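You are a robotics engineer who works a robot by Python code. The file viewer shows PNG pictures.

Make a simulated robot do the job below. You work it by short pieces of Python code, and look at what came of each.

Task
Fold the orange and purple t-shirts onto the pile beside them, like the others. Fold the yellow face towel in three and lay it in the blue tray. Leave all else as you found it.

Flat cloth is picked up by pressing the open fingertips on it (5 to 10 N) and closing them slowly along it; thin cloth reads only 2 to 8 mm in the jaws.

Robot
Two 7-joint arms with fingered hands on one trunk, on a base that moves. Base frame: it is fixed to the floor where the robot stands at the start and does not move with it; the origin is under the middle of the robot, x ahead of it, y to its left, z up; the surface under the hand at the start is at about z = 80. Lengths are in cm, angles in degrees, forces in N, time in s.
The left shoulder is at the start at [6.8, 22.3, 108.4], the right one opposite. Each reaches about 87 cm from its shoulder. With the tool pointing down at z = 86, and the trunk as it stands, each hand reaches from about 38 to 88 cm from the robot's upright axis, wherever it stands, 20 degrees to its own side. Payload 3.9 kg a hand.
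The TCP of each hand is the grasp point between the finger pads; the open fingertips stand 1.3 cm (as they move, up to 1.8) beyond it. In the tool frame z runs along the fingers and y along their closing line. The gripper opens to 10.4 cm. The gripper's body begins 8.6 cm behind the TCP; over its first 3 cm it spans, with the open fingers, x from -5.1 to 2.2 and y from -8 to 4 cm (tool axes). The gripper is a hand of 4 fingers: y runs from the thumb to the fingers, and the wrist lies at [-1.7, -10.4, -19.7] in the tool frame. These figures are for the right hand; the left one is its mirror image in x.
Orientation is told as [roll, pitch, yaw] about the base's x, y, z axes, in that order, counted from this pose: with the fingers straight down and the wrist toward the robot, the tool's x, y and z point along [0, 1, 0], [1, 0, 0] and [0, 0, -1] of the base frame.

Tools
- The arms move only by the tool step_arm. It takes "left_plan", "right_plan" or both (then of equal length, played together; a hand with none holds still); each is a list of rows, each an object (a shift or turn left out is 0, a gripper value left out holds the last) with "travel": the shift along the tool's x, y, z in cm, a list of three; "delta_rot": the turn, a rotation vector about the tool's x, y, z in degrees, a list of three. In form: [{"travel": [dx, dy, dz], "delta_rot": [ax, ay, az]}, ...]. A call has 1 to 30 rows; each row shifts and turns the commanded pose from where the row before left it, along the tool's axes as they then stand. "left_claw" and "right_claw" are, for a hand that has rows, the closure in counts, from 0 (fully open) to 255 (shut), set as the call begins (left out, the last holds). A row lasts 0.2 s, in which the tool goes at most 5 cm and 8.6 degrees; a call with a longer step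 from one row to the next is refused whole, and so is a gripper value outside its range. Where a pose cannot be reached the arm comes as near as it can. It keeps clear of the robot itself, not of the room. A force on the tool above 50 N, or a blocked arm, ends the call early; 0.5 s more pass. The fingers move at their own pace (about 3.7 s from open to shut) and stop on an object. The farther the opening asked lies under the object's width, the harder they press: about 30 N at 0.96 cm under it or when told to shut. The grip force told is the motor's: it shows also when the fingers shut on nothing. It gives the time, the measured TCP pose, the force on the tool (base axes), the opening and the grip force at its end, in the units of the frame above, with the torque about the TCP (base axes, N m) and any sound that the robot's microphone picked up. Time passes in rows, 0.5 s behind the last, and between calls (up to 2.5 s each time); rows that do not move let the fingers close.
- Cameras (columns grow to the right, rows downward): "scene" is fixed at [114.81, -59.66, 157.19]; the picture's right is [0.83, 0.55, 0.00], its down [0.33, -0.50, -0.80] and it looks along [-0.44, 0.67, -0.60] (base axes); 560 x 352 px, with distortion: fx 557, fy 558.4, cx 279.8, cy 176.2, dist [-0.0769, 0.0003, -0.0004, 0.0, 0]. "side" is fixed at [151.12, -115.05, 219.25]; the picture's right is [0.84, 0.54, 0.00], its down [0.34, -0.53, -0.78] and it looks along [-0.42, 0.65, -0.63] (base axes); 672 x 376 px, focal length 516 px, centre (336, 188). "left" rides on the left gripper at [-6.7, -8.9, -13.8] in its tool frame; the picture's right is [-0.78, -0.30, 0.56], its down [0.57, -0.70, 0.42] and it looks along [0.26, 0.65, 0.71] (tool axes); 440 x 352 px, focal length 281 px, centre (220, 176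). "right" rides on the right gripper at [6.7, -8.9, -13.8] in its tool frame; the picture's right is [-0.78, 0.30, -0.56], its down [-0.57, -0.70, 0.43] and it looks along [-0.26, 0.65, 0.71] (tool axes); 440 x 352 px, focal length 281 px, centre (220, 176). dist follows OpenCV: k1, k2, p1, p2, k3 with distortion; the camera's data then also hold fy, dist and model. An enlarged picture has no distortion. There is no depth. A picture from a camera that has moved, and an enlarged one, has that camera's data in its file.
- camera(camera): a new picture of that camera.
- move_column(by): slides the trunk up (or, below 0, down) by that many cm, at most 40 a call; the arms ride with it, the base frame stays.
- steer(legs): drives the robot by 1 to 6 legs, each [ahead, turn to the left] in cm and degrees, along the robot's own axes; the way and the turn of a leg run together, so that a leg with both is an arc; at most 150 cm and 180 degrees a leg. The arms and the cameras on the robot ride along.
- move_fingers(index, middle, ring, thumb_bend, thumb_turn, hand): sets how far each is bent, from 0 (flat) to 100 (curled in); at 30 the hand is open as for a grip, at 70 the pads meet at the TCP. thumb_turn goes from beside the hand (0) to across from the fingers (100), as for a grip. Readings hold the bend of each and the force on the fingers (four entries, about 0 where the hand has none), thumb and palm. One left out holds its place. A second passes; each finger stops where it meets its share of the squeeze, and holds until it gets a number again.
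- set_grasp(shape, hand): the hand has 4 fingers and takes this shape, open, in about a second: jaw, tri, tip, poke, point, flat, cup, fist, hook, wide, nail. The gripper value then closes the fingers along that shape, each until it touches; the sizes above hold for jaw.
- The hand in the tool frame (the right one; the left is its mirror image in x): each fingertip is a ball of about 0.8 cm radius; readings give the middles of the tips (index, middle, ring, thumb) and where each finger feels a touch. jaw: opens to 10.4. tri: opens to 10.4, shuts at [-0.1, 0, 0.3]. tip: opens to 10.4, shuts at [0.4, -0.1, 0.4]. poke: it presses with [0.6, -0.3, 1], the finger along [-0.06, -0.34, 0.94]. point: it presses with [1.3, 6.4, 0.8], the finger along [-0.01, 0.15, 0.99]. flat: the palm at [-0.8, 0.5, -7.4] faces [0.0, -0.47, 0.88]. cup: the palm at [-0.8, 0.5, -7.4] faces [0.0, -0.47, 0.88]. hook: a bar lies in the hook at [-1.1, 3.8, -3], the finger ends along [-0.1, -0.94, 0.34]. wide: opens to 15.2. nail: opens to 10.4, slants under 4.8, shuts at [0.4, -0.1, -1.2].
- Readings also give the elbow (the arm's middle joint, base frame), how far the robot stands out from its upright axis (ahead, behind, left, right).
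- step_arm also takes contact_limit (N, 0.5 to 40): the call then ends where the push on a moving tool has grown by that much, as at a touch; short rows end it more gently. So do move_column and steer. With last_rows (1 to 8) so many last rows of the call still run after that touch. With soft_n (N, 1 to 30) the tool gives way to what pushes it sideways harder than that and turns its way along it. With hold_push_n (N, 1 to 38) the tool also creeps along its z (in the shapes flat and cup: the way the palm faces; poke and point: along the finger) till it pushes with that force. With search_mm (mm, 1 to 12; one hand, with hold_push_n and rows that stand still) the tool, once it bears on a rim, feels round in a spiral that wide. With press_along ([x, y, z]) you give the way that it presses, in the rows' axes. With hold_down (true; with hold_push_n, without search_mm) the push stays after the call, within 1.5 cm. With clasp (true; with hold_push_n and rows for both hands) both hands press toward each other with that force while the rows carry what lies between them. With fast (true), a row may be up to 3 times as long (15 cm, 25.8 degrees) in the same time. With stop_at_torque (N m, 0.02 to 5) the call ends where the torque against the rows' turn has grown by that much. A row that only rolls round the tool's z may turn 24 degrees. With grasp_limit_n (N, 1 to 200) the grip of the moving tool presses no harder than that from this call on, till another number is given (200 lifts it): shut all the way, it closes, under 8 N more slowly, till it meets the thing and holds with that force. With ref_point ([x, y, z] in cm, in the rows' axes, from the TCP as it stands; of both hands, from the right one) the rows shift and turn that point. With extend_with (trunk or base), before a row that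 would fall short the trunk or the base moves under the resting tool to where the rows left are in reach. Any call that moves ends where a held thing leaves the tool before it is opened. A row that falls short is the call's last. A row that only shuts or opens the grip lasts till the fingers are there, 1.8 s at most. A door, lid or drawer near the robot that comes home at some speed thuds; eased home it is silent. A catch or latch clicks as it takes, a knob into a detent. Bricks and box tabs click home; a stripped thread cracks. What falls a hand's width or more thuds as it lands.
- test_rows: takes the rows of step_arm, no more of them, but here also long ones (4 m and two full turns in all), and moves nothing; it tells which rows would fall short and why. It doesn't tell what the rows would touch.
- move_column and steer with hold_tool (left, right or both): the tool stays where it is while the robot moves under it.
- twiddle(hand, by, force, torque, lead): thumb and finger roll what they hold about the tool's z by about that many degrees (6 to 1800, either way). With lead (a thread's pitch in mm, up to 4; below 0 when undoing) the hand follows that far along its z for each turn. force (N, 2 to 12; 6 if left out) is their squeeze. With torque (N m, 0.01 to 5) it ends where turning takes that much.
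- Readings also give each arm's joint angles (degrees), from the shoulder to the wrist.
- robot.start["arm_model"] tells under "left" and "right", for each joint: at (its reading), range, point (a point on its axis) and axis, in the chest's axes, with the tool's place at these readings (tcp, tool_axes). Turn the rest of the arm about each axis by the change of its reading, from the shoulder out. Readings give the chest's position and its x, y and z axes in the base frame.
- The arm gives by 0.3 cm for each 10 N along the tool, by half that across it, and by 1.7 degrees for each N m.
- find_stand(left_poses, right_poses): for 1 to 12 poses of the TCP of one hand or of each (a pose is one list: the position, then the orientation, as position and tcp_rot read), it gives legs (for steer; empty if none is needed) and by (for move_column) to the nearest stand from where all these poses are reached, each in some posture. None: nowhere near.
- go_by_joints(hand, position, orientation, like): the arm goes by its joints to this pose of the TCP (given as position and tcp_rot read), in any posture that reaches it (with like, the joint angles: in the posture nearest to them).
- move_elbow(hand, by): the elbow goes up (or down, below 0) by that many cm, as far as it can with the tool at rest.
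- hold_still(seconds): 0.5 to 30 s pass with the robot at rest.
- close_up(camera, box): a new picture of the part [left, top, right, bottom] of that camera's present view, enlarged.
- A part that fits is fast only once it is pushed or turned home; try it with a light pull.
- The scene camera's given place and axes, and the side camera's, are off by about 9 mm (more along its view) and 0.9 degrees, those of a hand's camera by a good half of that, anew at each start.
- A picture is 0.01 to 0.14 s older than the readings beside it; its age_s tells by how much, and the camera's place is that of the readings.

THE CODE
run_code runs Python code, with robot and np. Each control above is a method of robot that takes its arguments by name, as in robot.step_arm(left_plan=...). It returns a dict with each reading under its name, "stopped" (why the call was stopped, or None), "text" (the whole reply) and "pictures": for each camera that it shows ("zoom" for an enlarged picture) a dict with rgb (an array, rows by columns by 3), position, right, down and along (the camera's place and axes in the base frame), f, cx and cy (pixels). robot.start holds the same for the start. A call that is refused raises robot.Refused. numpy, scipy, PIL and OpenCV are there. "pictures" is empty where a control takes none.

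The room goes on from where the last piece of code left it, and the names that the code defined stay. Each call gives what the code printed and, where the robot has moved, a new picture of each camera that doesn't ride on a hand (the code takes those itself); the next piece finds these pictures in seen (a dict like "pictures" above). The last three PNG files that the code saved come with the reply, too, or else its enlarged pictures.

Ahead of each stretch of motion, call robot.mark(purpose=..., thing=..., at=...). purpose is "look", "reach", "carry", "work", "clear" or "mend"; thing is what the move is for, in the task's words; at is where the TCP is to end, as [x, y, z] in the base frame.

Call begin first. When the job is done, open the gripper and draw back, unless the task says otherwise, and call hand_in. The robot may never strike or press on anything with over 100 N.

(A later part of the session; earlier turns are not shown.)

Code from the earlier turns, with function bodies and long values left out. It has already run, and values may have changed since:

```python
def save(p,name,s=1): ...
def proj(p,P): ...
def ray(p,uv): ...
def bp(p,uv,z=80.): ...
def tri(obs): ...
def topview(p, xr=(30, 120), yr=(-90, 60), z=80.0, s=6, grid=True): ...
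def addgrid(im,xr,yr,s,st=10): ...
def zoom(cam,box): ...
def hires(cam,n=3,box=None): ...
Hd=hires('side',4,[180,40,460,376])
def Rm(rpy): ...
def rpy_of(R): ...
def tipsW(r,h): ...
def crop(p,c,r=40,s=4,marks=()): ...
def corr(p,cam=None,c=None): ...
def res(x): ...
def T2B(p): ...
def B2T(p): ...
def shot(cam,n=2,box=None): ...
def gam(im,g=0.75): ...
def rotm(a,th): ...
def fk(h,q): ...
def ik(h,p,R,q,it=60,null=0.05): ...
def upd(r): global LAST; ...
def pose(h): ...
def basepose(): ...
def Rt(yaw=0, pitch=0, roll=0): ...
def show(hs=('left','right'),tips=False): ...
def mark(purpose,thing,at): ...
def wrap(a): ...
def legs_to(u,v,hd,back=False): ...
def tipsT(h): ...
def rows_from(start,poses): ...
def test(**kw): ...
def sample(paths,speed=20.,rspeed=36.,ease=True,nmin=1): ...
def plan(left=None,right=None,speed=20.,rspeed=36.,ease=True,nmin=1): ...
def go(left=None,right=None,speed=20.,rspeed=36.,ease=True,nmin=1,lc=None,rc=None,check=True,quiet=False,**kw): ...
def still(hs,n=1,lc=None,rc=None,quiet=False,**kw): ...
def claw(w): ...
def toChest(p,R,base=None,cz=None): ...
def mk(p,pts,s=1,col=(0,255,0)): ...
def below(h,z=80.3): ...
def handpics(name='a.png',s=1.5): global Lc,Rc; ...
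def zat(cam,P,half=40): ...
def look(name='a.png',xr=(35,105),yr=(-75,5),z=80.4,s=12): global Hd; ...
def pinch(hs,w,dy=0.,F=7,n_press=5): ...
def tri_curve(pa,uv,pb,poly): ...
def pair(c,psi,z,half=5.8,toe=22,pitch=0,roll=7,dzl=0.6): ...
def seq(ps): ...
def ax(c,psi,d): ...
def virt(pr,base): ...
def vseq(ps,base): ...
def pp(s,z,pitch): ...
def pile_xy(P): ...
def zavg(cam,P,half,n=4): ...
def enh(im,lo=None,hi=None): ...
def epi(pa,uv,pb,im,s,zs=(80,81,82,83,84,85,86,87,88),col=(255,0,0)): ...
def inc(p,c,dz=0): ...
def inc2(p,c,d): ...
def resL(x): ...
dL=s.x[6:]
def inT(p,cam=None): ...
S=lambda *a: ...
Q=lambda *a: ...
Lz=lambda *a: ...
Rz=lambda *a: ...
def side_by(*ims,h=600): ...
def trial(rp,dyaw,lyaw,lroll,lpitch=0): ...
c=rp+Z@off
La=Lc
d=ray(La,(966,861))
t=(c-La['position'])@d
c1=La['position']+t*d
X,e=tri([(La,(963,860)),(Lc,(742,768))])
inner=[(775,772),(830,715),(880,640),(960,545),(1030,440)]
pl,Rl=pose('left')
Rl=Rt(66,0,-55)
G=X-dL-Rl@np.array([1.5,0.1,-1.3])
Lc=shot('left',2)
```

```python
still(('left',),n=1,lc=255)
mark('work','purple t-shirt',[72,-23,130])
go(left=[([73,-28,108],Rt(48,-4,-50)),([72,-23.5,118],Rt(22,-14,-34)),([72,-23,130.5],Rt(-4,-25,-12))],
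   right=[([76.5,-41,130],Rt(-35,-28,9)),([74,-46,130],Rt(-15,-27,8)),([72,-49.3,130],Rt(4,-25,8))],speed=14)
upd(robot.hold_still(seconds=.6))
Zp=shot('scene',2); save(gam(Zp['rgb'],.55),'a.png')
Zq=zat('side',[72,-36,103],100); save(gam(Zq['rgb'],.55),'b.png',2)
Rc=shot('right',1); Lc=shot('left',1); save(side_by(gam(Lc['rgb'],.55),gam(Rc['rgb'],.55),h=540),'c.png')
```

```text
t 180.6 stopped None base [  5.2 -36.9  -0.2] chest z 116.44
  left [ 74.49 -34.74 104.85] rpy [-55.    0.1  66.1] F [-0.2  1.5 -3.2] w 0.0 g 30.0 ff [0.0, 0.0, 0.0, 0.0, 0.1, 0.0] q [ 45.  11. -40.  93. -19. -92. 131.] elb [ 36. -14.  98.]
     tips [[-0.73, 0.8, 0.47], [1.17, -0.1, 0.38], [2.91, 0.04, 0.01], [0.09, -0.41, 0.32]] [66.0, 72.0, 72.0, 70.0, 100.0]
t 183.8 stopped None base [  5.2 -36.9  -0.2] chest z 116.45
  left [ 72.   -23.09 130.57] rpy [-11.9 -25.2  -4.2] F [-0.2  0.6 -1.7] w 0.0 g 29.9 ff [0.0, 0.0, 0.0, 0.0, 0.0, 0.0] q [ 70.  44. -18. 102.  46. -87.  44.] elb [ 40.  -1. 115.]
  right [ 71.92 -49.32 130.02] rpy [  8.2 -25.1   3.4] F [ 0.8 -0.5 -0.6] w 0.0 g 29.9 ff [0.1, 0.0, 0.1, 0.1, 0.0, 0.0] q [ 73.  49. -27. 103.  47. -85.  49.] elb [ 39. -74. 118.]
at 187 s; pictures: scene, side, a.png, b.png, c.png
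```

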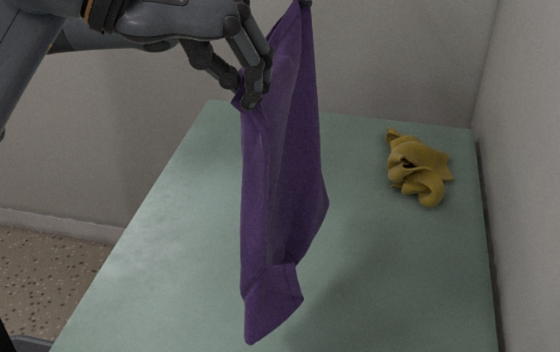

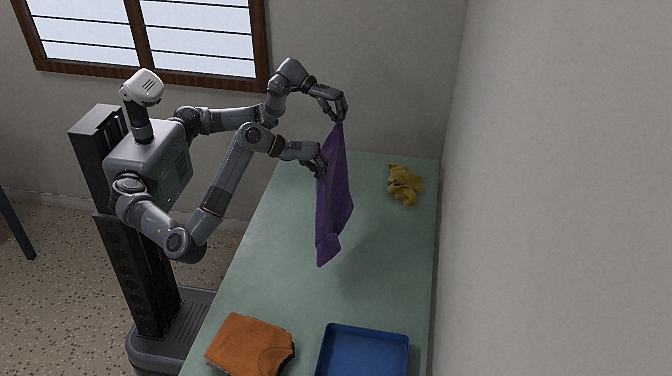

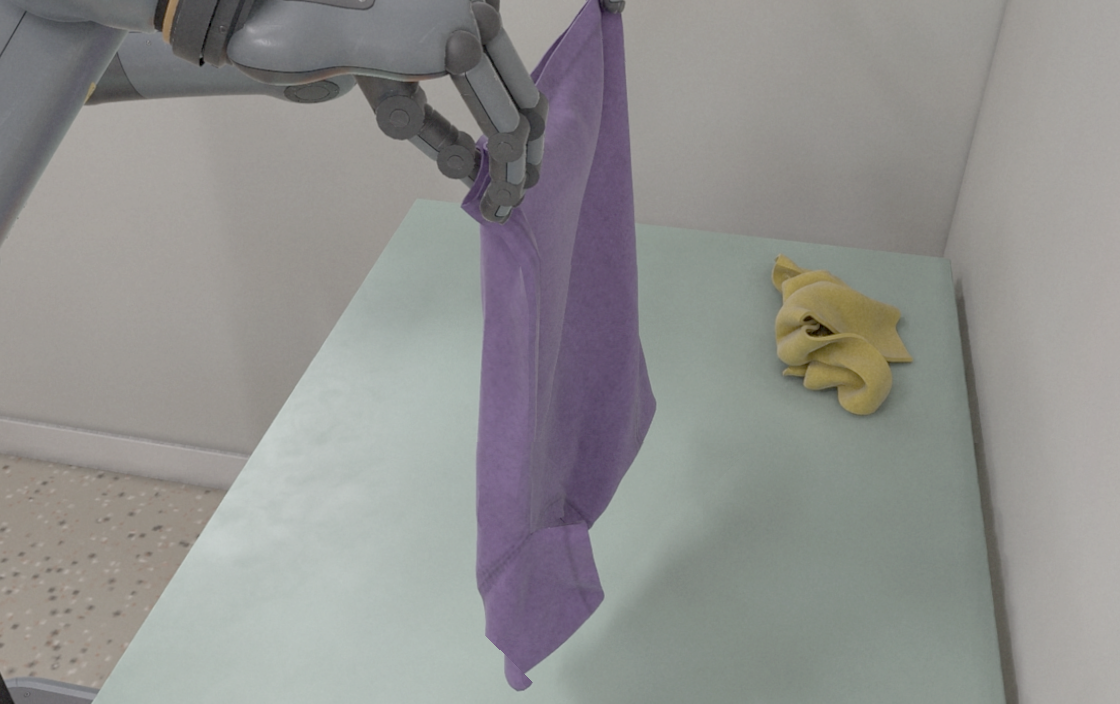

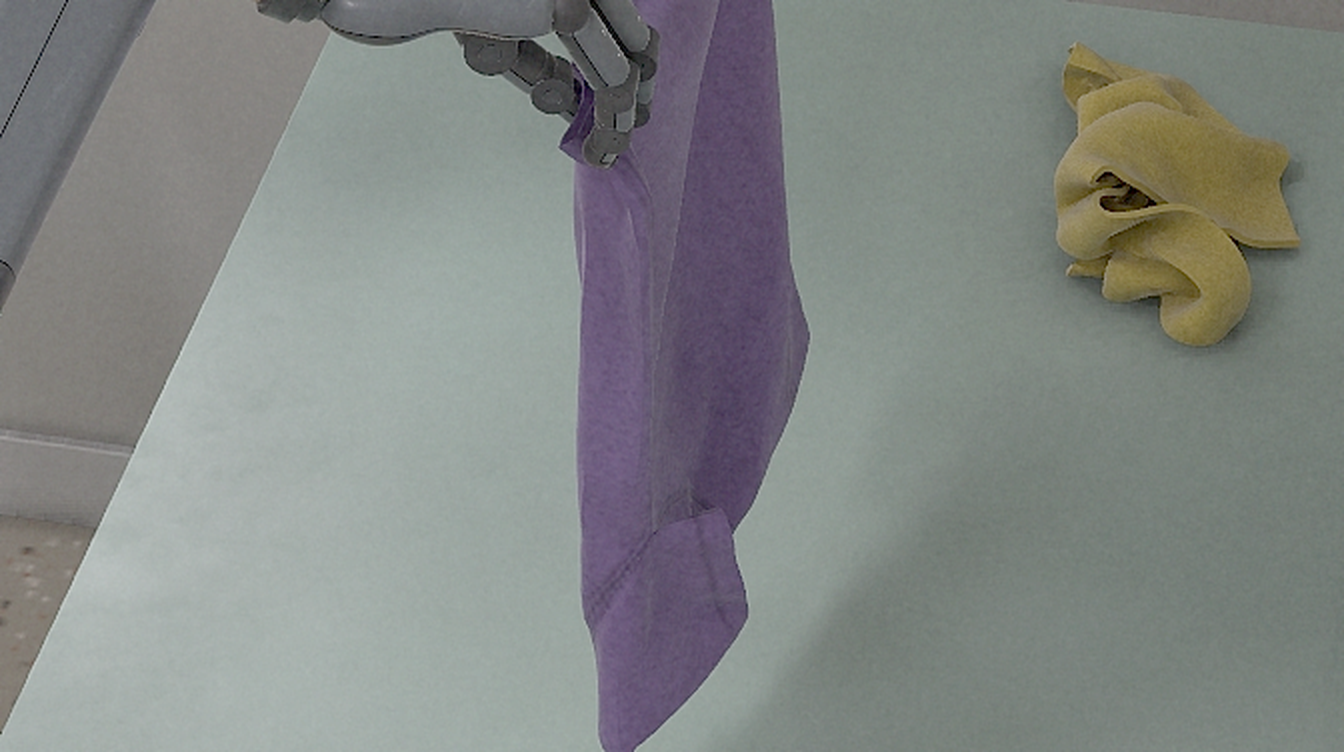

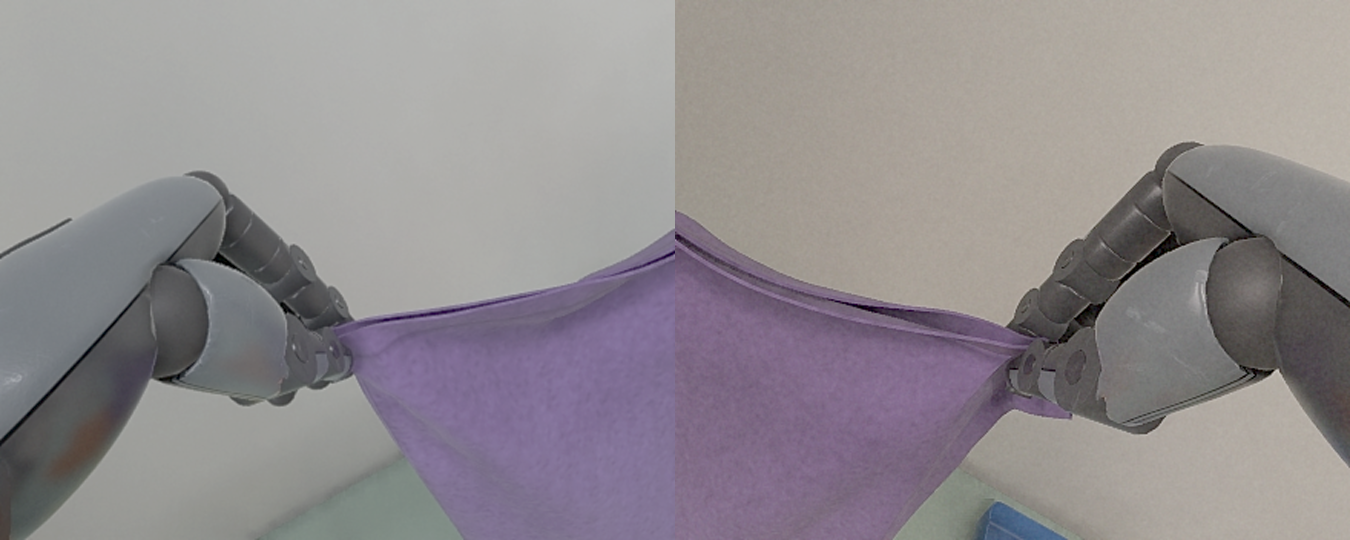

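```python
print('collar tip',tri([(Zp,(520,688)),(shot('side',2),(644,534))]))
def lay_poses(psi,Cc,Ls=42,offL=(20,20),offR=(40,40),pitch=(-15,-10),half=13.3):
    a=np.array([np.cos(np.radians(psi)),np.sin(np.radians(psi))]); l=np.array([-a[1],a[0]]); out=[]
    for f in (0,.33,.66,1):
        c=np.array(Cc)+a*f*(Ls+2); z=82.5+(Ls-1.5)*(1-f); mix=lambda t:t[0]*(1-f)+t[1]*f
        out.append(((np.r_[c+half*l,z+.5],Rt(psi+mix(offL),mix(pitch),-6)),(np.r_[c-half*l,z],Rt(psi+mix(offR),mix(pitch),6))))
    return out
def ok(ps,base=None):
    w=vseq(ps,base) if base else seq(ps)
    t=robot.test_rows(**{h+'_plan':rows_from(pose(h),w[h]) for h in w})['text']
    return 'OK' if t.startswith('every row') else ' | '.join(l[:110] for l in t.split('\n') if 'short' in l)
for psi,Cc,hd in [(-90,(63,-14),0),(-90,(63,-14),-10),(-90,(63,-16),-20),(-80,(58,-13),0),(-80,(58,-15),-10),(-80,(58,-17),-20),(-70,(54,-16),-10),(-70,(54,-18),-20),(-60,(52,-22),-20)]:
    print(psi,Cc,hd,ok(lay_poses(psi,Cc,offL=(35,35),offR=(55,45)),(5.2,-36.9,hd)))
```

```text
collar tip (array([ 72.24, -50.71,  90.8 ]), [0.1540687205141863, 0.15406872051418344])
-90 (63, -14) 0 left hand would fall short: row 4 (row 4: the arm is stretched; short by 4.7 cm and 0.0 degrees; the last pose | right hand would fall short: row 1 (row 1: the arm would meet the robot's body; short by 2.6 cm and 3.0 degree
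-90 (63, -14) -10 right hand would fall short: row 1, 2 (row 1: the arm would meet the robot's body; short by 7.9 cm and 5.0 deg
-90 (63, -16) -20 right hand would fall short: row 1, 2 (row 1: the arm would meet the robot's body; short by 10.8 cm and 4.0 de
-80 (58, -13) 0 left hand would fall short: row 4 (row 4: the arm is stretched; short by 2.0 cm and 0.0 degrees; the last pose
-80 (58, -15) -10 OK
-80 (58, -17) -20 right hand would fall short: row 1 (row 1: the arm would meet the robot's body; short by 1.9 cm and 0.0 degree
-70 (54, -16) -10 OK
-70 (54, -18) -20 OK
-60 (52, -22) -20 OK
at 189 s; pictures: scene, side, 913_zoom.png, 914_zoom.png, 915_zoom.png
```

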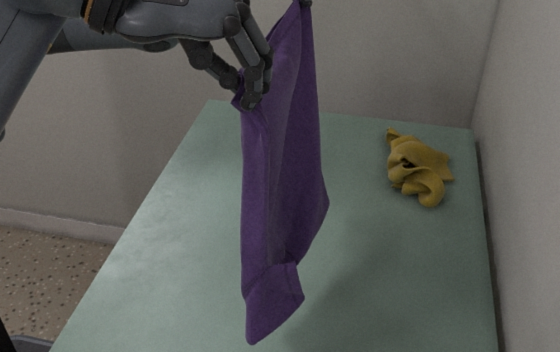

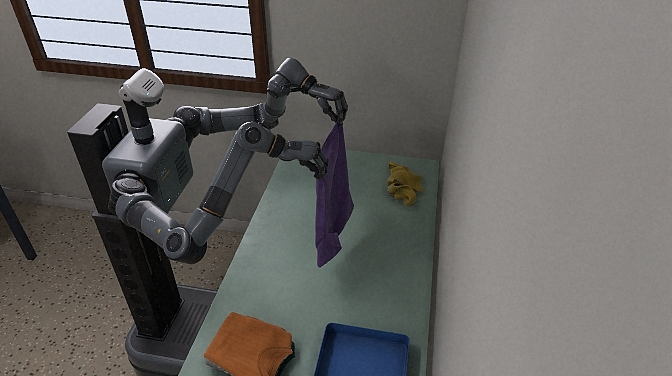

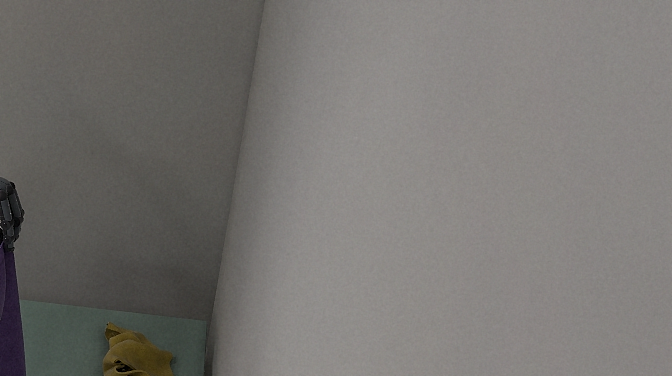

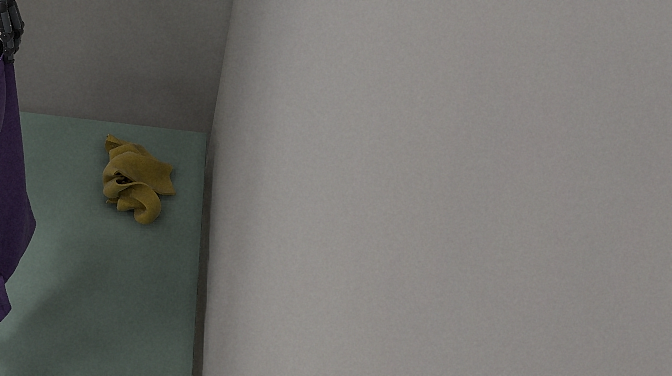

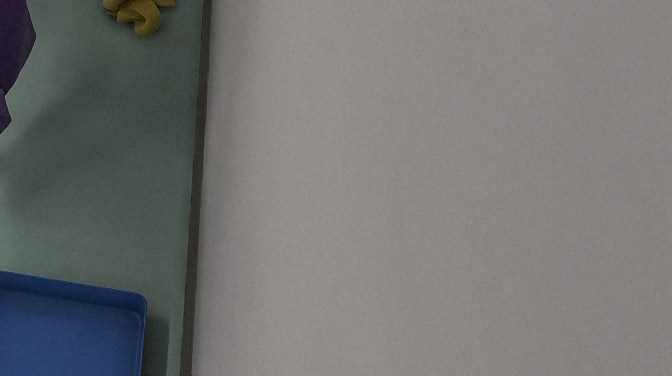

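```python
for Cc in [(57,-8),(58,-9),(58,-11)]:
    print(Cc,ok(lay_poses(-80,Cc,Ls=43,offL=(35,42),offR=(55,45),pitch=(-15,-18),half=13.6)))
LP=lay_poses(-80,(57,-8),Ls=43,offL=(35,42),offR=(55,45),pitch=(-15,-18),half=13.6)
up=lambda pr_,dz:tuple((p+[0,0,dz],R) for p,R in pr_)
mid=(( np.array([76,-13,130.]),Rt(-25,-20,-9)),(np.array([54.5,-29.5,129.5]),Rt(-10,-20,7)))
mark('work','purple t-shirt',LP[0][0][0])
go(**seq([mid,up(LP[0],3)]),speed=14)
upd(robot.hold_still(seconds=.6))
Zp=shot('scene',2); save(gam(Zp['rgb'],.55),'a.png')
Zq=zavg('side',[57,-8,98],70,2); save(enh(Zq['rgb']),'b.png',2)
```

```text
(57, -8) right hand would fall short: row 1, 2 (row 1: the arm would meet the robot's body; short by 4.7 cm and 3.0 deg
(58, -9) right hand would fall short: row 1 (row 1: the arm would meet the robot's body; short by 3.5 cm and 2.0 degree
(58, -11) right hand would fall short: row 3, 4 (row 3: joint 4, 7 at its end (1 is at the shoulder); short by 2.1 cm an
NOT MOVED: right hand would fall short: row 18 (row 18: the arm would meet the robot's body; short by 2.2 cm and 2.0 degrees; no clear posture reaches the last pose from here; with extend_with the robot looks for a place from which the rows are in reach)
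left fingertips at the last pose, as now bent (base frame): [[67.9, 19.9, 127.4], [67.8, 21.9, 127.1], [68.5, 23.6, 127.3], [67.3, 21.1, 127.3]]
right fingertips at the last pose, as now bent (base frame): [[44.4, 7.0, 126.7], [44.6, 5.3, 126.3], [44.2, 3.4, 126.6], [43.4, 6.2, 126.3]]
Traceback (most recent call last):
  File "code68", line 8, in <module>
    go(**seq([mid,up(LP[0],3)]),speed=14)
    ~~^^^^^^^^^^^^^^^^^^^^^^^^^^^^^^^^^^^
  File "code11", line 39, in go
    print('NOT MOVED:',t['text']); raise RuntimeError('reach')
                                   ^^^^^^^^^^^^^^^^^^^^^^^^^^^
RuntimeError: reach
at 189 s; pictures: scene, side
```

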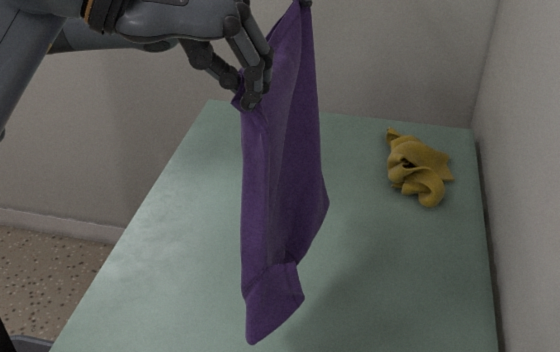

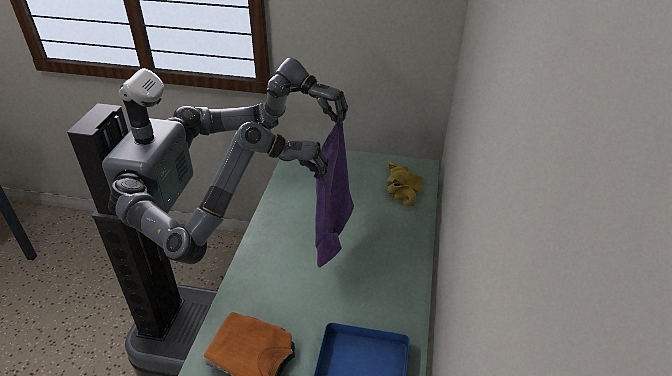

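```python
for psi,Cc in [(-80,(58,-13)),(-76,(57,-12)),(-72,(55,-11)),(-68,(54,-11))]:
    for offR,pt in [((75,35),(-8,-18)),((60,30),(-8,-18))]:
        print(psi,Cc,offR,ok(lay_poses(psi,Cc,Ls=42,offL=(35,45),offR=offR,pitch=pt,half=13.5)))
```

```text
-80 (58, -13) (75, 35) right hand would fall short: row 3, 4 (row 3: joint 4, 6 at its end (1 is at the shoulder); short by 5.0 cm an
-80 (58, -13) (60, 30) OK
-76 (57, -12) (75, 35) OK
-76 (57, -12) (60, 30) OK
-72 (55, -11) (75, 35) OK
-72 (55, -11) (60, 30) OK
-68 (54, -11) (75, 35) OK
-68 (54, -11) (60, 30) OK
at 189 s; pictures: scene, side
```

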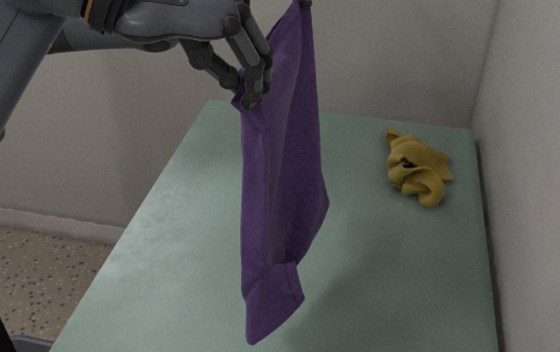

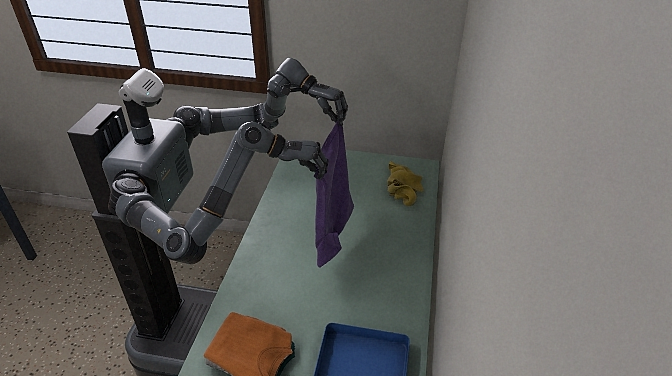

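```python
LP=lay_poses(-76,(57,-12),Ls=42,offL=(35,45),offR=(60,30),pitch=(-8,-18),half=13.5)
mid=(( np.array([75,-15,129.5]),Rt(-22,-18,-9)),(np.array([55.5,-33.3,129]),Rt(-6,-16,7)))
mark('work','purple t-shirt',LP[0][0][0])
go(**seq([mid,up(LP[0],3)]),speed=14)
upd(robot.hold_still(seconds=.6))
Zp=shot('scene',2); save(gam(Zp['rgb'],.55),'a.png')
Zq=zavg('side',[57,-12,98],70,2); save(enh(Zq['rgb']),'b.png',2)
```

```text
t 193.4 stopped None base [  5.2 -36.9  -0.2] chest z 116.42
  left [ 70.02  -8.8  126.63] rpy [ -5.9  -7.6 -41. ] F [-0.6  0.2  0. ] w 0.0 g 30.2 ff [0.0, 0.0, 0.1, 0.0, 0.0, 0.0] q [  74.   53.   -8.   73.   81. -102.   -9.] elb [ 38.   2. 119.]
  right [ 43.69 -15.49 125.9 ] rpy [  5.8  -8.  -15.8] F [ 0.7  0.1 -0.3] w 0.0 g 30.3 ff [0.0, 0.1, 0.0, 0.0, 0.0, 0.0] q [ 139.   21.  -73.   95.   96. -101.  119.] elb [ 32. -51. 141.]
at 195 s; pictures: scene, side, a.png, b.png
```

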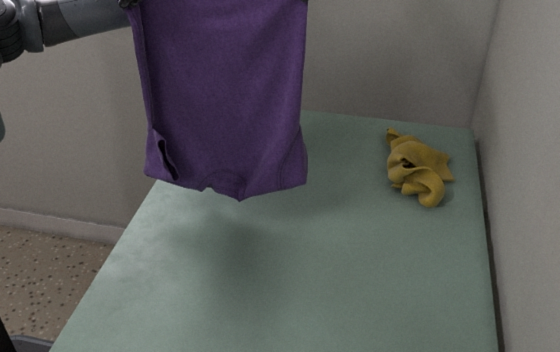

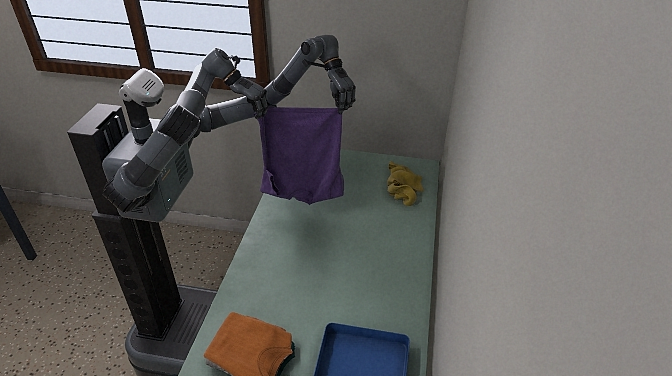

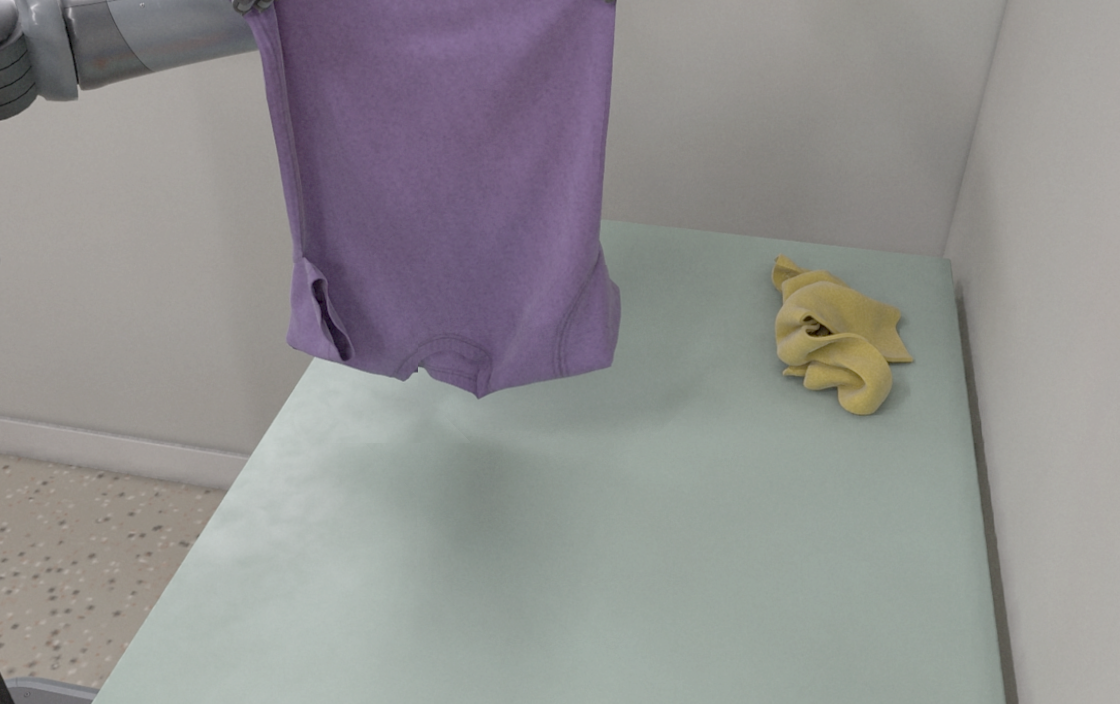

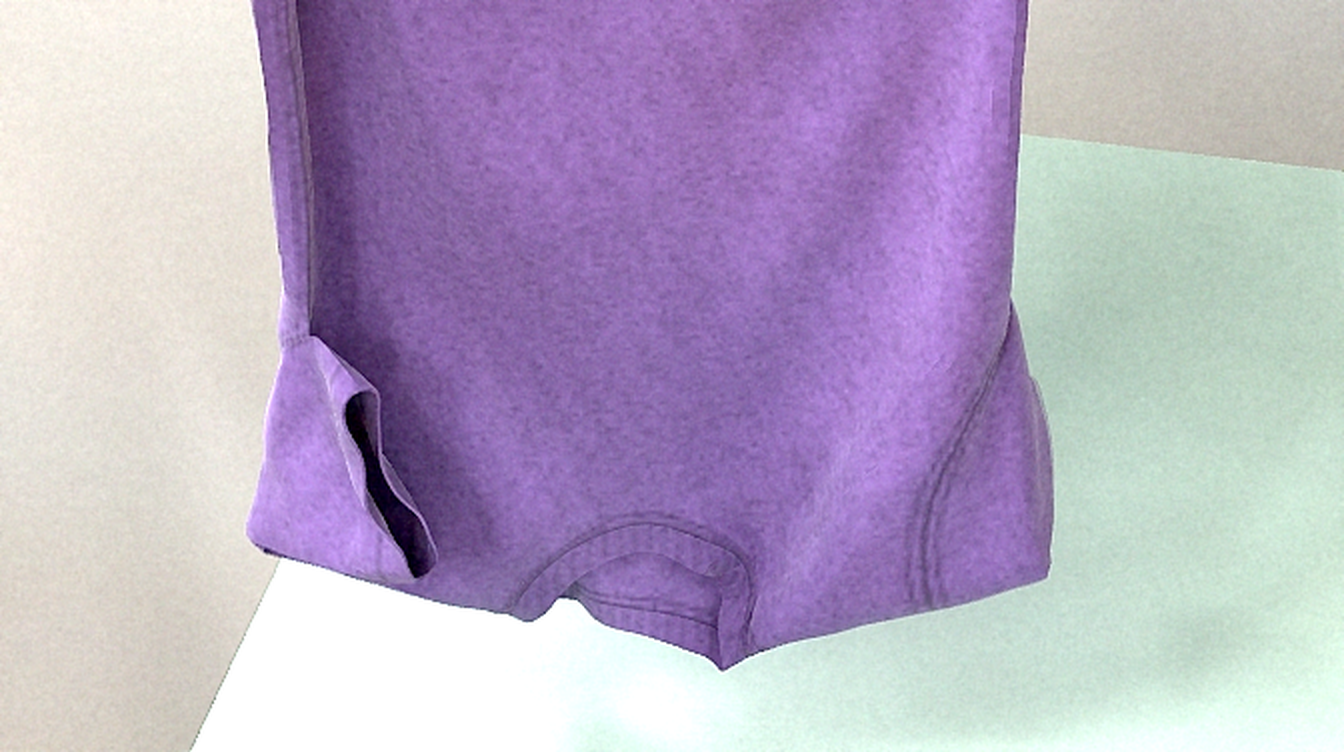

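```python
print('collar tip',tri([(Zp,(479,398)),(Zq,np.array((724,669))/2)]))
def lay_back(psi,He,Ls=42,offL=(40,30),offR=(35,55),pitch=(-20,-12),half=13.5):
    a=np.array([np.cos(np.radians(psi)),np.sin(np.radians(psi))]); l=np.array([-a[1],a[0]]); out=[]
    for f in (0,.33,.66,1):
        c=np.array(He)+a*(1-f)*(Ls+2); z=82.5+(Ls-1.5)*(1-f); mix=lambda t:t[0]*(1-f)+t[1]*f
        out.append(((np.r_[c+half*l,z+.5],Rt(psi+mix(offL),mix(pitch),-6)),(np.r_[c-half*l,z],Rt(psi+mix(offR),mix(pitch),6))))
    return out
for psi,He in [(-80,(60,-13)),(-76,(58,-12)),(-70,(57,-13)),(-60,(55,-15)),(-70,(59,-12))]:
    for offR in ((35,55),(35,75)):
        print(psi,He,offR,ok(lay_back(psi,He,offR=offR)))
```

```text
collar tip (array([ 61.  , -20.28,  90.44]), [0.2224312166054911, 0.22243121660547843])
-80 (60, -13) (35, 55) left hand would fall short: row 1 (row 1: the arm is stretched; short by 0.9 cm and 0.0 degrees; another postu
-80 (60, -13) (35, 75) left hand would fall short: row 1 (row 1: the arm is stretched; short by 0.9 cm and 0.0 degrees; another postu | right hand would fall short: row 2, 3 (row 2: joint 4, 6 at its end (1 is at the shoulder); short by 11.3 cm a
-76 (58, -12) (35, 55) OK
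-76 (58, -12) (35, 75) right hand would fall short: row 2, 3 (row 2: joint 4, 6 at its end (1 is at the shoulder); short by 10.2 cm a
-70 (57, -13) (35, 55) left hand would fall short: row 1 (row 1: the arm is stretched; short by 2.1 cm and 1.0 degrees; another postu
-70 (57, -13) (35, 75) left hand would fall short: row 1 (row 1: the arm is stretched; short by 2.1 cm and 1.0 degrees; another postu
-60 (55, -15) (35, 55) left hand would fall short: row 1 (row 1: the arm is stretched; short by 5.0 cm and 2.0 degrees; another postu
-60 (55, -15) (35, 75) left hand would fall short: row 1 (row 1: the arm is stretched; short by 5.0 cm and 2.0 degrees; another postu
-70 (59, -12) (35, 55) left hand would fall short: row 1 (row 1: the arm is stretched; short by 5.1 cm and 2.0 degrees; another postu
-70 (59, -12) (35, 75) left hand would fall short: row 1 (row 1: the arm is stretched; short by 5.1 cm and 2.0 degrees; another postu
at 198 s; pictures: scene, side
```

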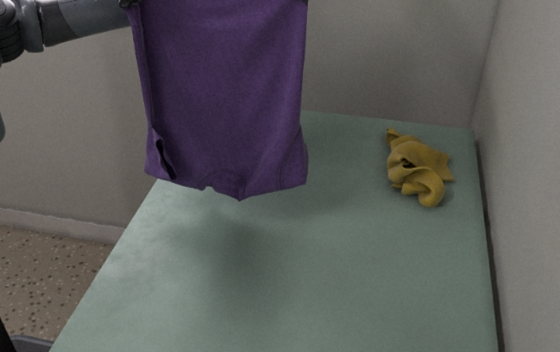

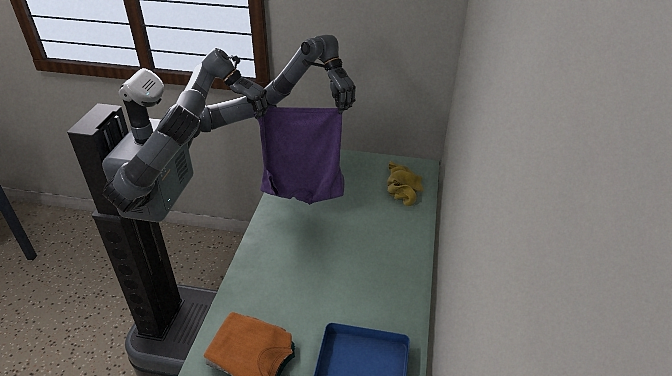

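```python
LB=lay_back(-76,(58,-11.5),Ls=42.5,half=13.6)
mark('work','purple t-shirt',LB[-1][0][0])
go(**seq([up(LB[0],2.0)]),speed=16)
go(**seq([up(LB[1],1.5),up(LB[2],1.0),LB[3]]),speed=15)
look(xr=(32,102),yr=(-70,5)); save(gam(Hd['rgb'],.55),'b.png')
save(gam(topview(Hd,xr=(32,102),yr=(-70,5),s=12,z=80.5),.55),'a.png')
```

```text
NOT MOVED: left hand would fall short: row 15 (row 15: the arm is stretched; short by 1.2 cm and 0.0 degrees; the last pose is in reach with the trunk moved by 5.0 cm; with extend_with the robot looks for a place from which the rows are in reach)
left fingertips at the last pose, as now bent (base frame): [[96.0, -18.0, 126.0], [95.5, -16.0, 125.6], [96.0, -14.3, 125.8], [95.3, -17.0, 125.9]]
right fingertips at the last pose, as now bent (base frame): [[73.6, -32.5, 125.3], [73.3, -34.3, 125.1], [72.4, -35.9, 125.3], [72.5, -33.0, 124.9]]
Traceback (most recent call last):
  File "code72", line 4, in <module>
    go(**seq([up(LB[0],2.0)]),speed=16)
    ~~^^^^^^^^^^^^^^^^^^^^^^^^^^^^^^^^^
  File "code11", line 39, in go
    print('NOT MOVED:',t['text']); raise RuntimeError('reach')
                                   ^^^^^^^^^^^^^^^^^^^^^^^^^^^
RuntimeError: reach
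at 198 s; pictures: scene, side
```

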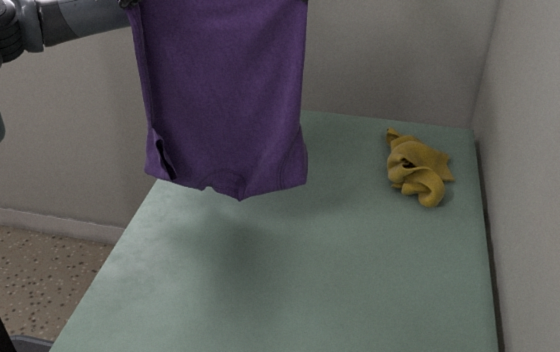

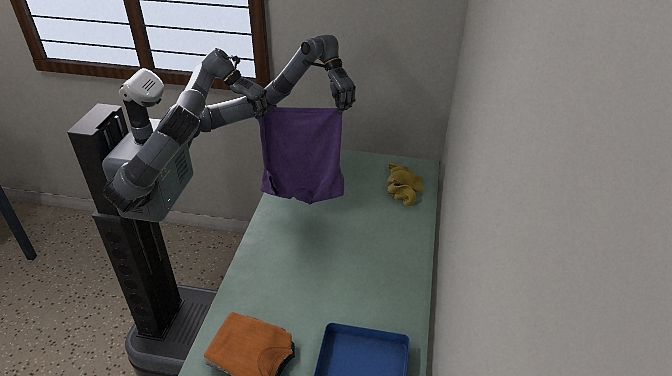

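```python
LB=lay_back(-76,(58,-11.5),Ls=42.5,half=13.6,pitch=(-30,-12))
path=[up(LB[0],1.5),up(LB[1],1.5),up(LB[2],1.0),LB[3]]
res_=ok(path); print(res_)
if res_=='OK':
    mark('work','purple t-shirt',LB[-1][0][0])
    go(**seq(path[:1]),speed=16)
    go(**seq(path[1:]),speed=15)
    look(xr=(32,102),yr=(-70,5)); save(gam(Hd['rgb'],.55),'b.png')
    save(gam(topview(Hd,xr=(32,102),yr=(-70,5),s=12,z=80.5),.55),'a.png')
```

```text
right hand would fall short: row 2, 3 (row 2: joint 4, 6 at its end (1 is at the shoulder); short by 12.7 cm a
at 199 s; pictures: scene, side
```

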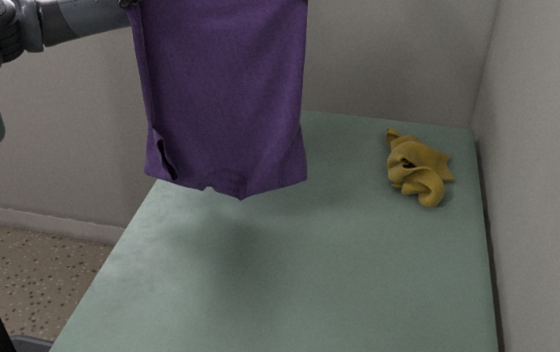

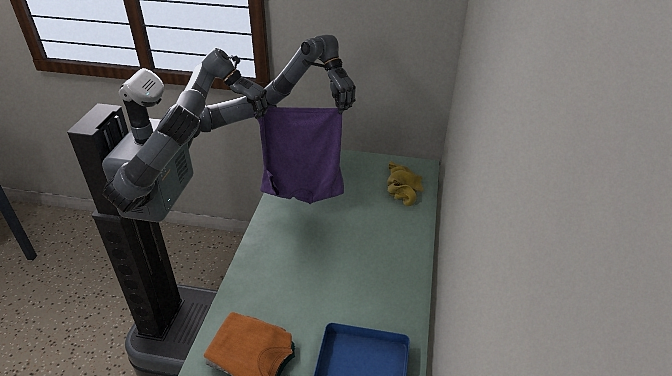

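```python
LBl=lay_back(-76,(58,-11.5),Ls=42.5,half=13.6,pitch=(-30,-15))
for prt,offR in [((-8,-5),(35,55)),((0,0),(35,55)),((-15,-8),(30,50)),((-5,-5),(45,60))]:
    LBr=lay_back(-76,(58,-11.5),Ls=42.5,half=13.6,pitch=prt,offR=offR)
    LB=[(a[0],b[1]) for a,b in zip(LBl,LBr)]
    path=[up(LB[0],1.5),up(LB[1],1.5),up(LB[2],1.0),LB[3]]
    res_=ok(path); print(prt,res_)
    if res_=='OK': break
if res_=='OK':
    mark('work','purple t-shirt',LB[-1][0][0])
    go(**seq(path[:1]),speed=16)
    go(**seq(path[1:]),speed=15)
    look(xr=(32,102),yr=(-70,5)); save(gam(Hd['rgb'],.55),'b.png')
    save(gam(topview(Hd,xr=(32,102),yr=(-70,5),s=12,z=80.5),.55),'a.png')
```

```text
(-8, -5) OK
t 202.6 stopped None base [  5.2 -36.9  -0.2] chest z 116.5
  left [ 82.01 -51.3  125.53] rpy [ -6.2 -30.1 -35.8] F [-0.6  1.  -1.3] w 0.0 g 30.0 ff [0.1, 0.0, 0.1, 0.0, 0.0, 0.1] q [ 92.  10. -31.  50.  51. -54.  14.] elb [ 43. -21. 120.]
  right [ 55.53 -57.95 124.98] rpy [  5.8  -7.9 -40.8] F [ 0.6 -0.1  0.1] w 0.0 g 30.1 ff [0.0, 0.0, 0.1, 0.1, 0.0, 0.0] q [ 125.   87.  -87.  130.   86. -100.  104.] elb [ 24. -81. 134.]
t 207.5 stopped None base [  5.2 -36.9  -0.2] chest z 116.42
  left [71.16 -8.2  83.11] rpy [ -5.9 -14.8 -45.9] F [0.1 0.5 0.6] w 0.0 g 30.1 ff [0.1, 0.1, 0.0, 0.0, 0.0, 0.0] q [ 28.  45. -14.  78.  86. -60. -42.] elb [ 28.   4. 100.]
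  right [ 45.16 -14.77  82.54] rpy [  6.   -5.3 -21.4] F [ 0.4 -0.3  0.5] w 0.0 g 30.5 ff [0.1, 0.0, 0.0, 0.0, 0.0, 0.0] q [  96.   -6. -104.   94.   57.  -90.  151.] elb [ 40. -45. 116.]
at 208 s; pictures: scene, side, b.png, a.png
```

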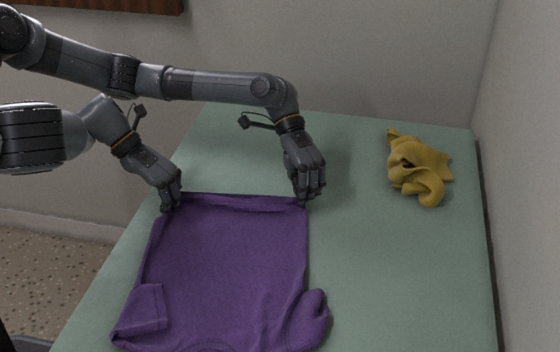

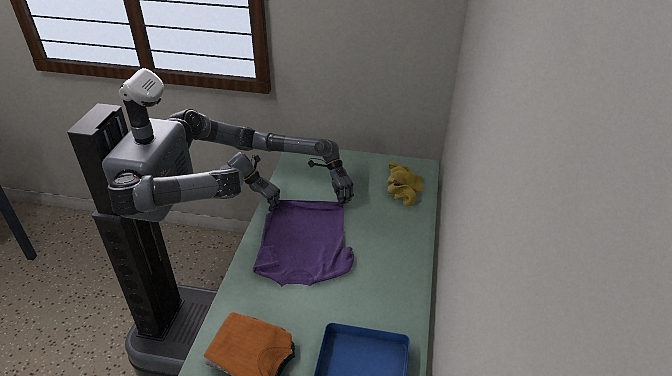

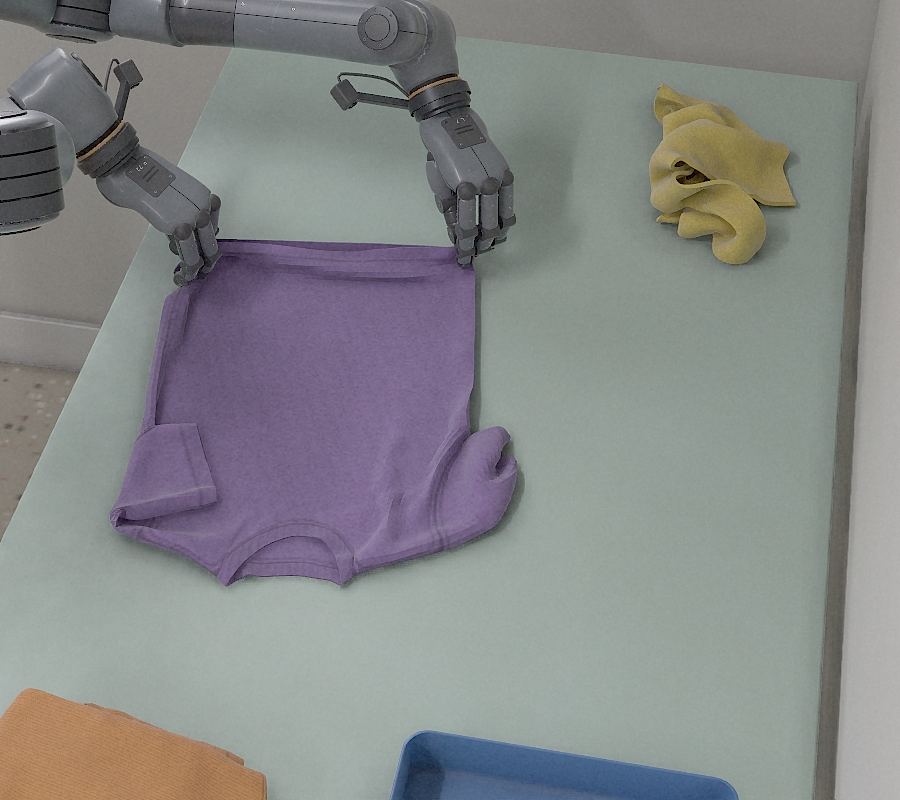

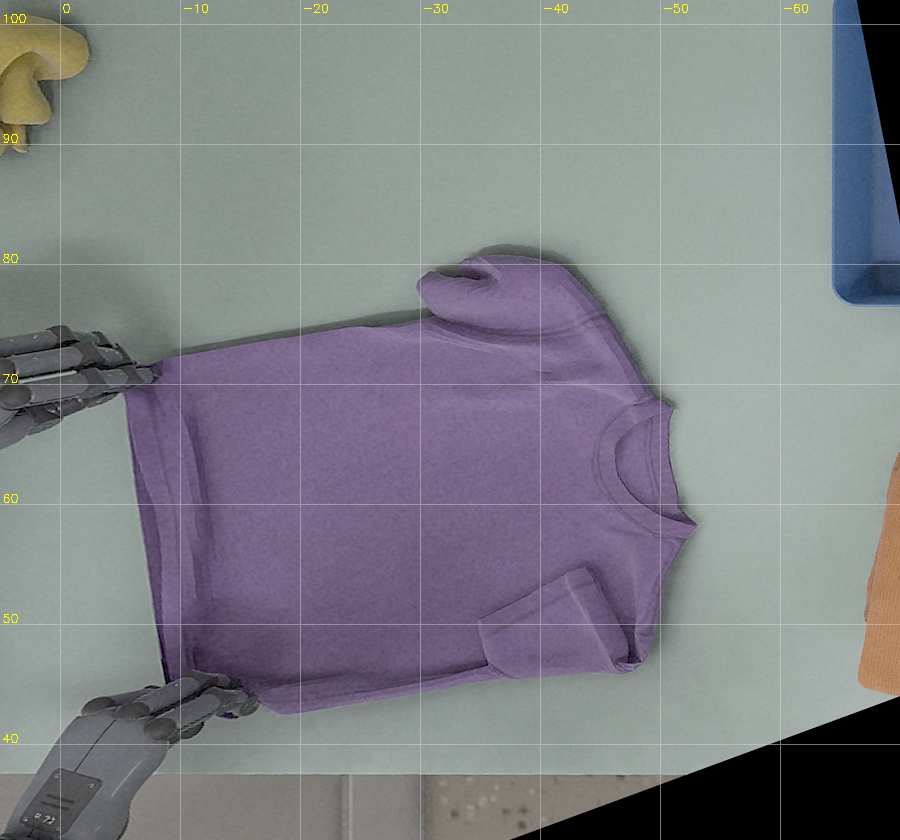

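```python
mark('clear','purple t-shirt',[70,-4,89])
pl,Rl=pose('left'); pr,Rr=pose('right')
go(left=[(pl+[-.2,1.5,0],Rl)],right=[(pr+[-.2,1.2,0],Rr)],nmin=4,ease=False,lc=claw(3),rc=claw(3),quiet=True)
mark('reach','purple t-shirt',[64.3,-10,82])
go(left=[([70.5,-3.5,86],Rt(-40,-10,-4)),([67,-6,91],Rt(-15,-4)),([63.5,-9.5,89],Rt(9))],
   right=[([45.5,-13,87],Rt(-18,-3,5)),([57,-32,93],Rt(-5)),([69.5,-44.5,89],Rt(9))],lc=claw(5),rc=claw(5),speed=18)
look(xr=(32,102),yr=(-70,5)); save(gam(Hd['rgb'],.55),'b.png')
save(gam(topview(Hd,xr=(32,102),yr=(-70,5),s=12,z=80.5),.55),'a.png')
Lc=shot('left',2); Rc=shot('right',2)
save(np.hstack([gam(topview(p,xr=(52,88),yr=yr,s=18,z=80.5),.55) for p,yr in ((Lc,(-32,2)),(Rc,(-58,-24)))]),'c.png')
```

```text
t 212.5 stopped None base [  5.2 -36.9  -0.2] chest z 116.42
  left [63.49 -9.56 88.94] rpy [-0.3  0.   9. ] F [0.  0.  0.1] w 4.86 g 0.0 ff [0.0, 0.0, 0.0, 0.0, 0.0, 0.1] q [ 17.  49. -23. 117.  27. -80.  49.] elb [23.  6. 99.]
  right [ 69.62 -44.44  88.93] rpy [ 0.2 -0.2  9.3] F [0.1 0.3 0.2] w 4.78 g 0.1 ff [0.0, 0.0, 0.0, 0.0, 0.0, 0.0] q [  86.   54. -100.  104.   49.  -48.   80.] elb [ 39. -74. 120.]
at 213 s; pictures: scene, side, b.png, a.png, c.png
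```

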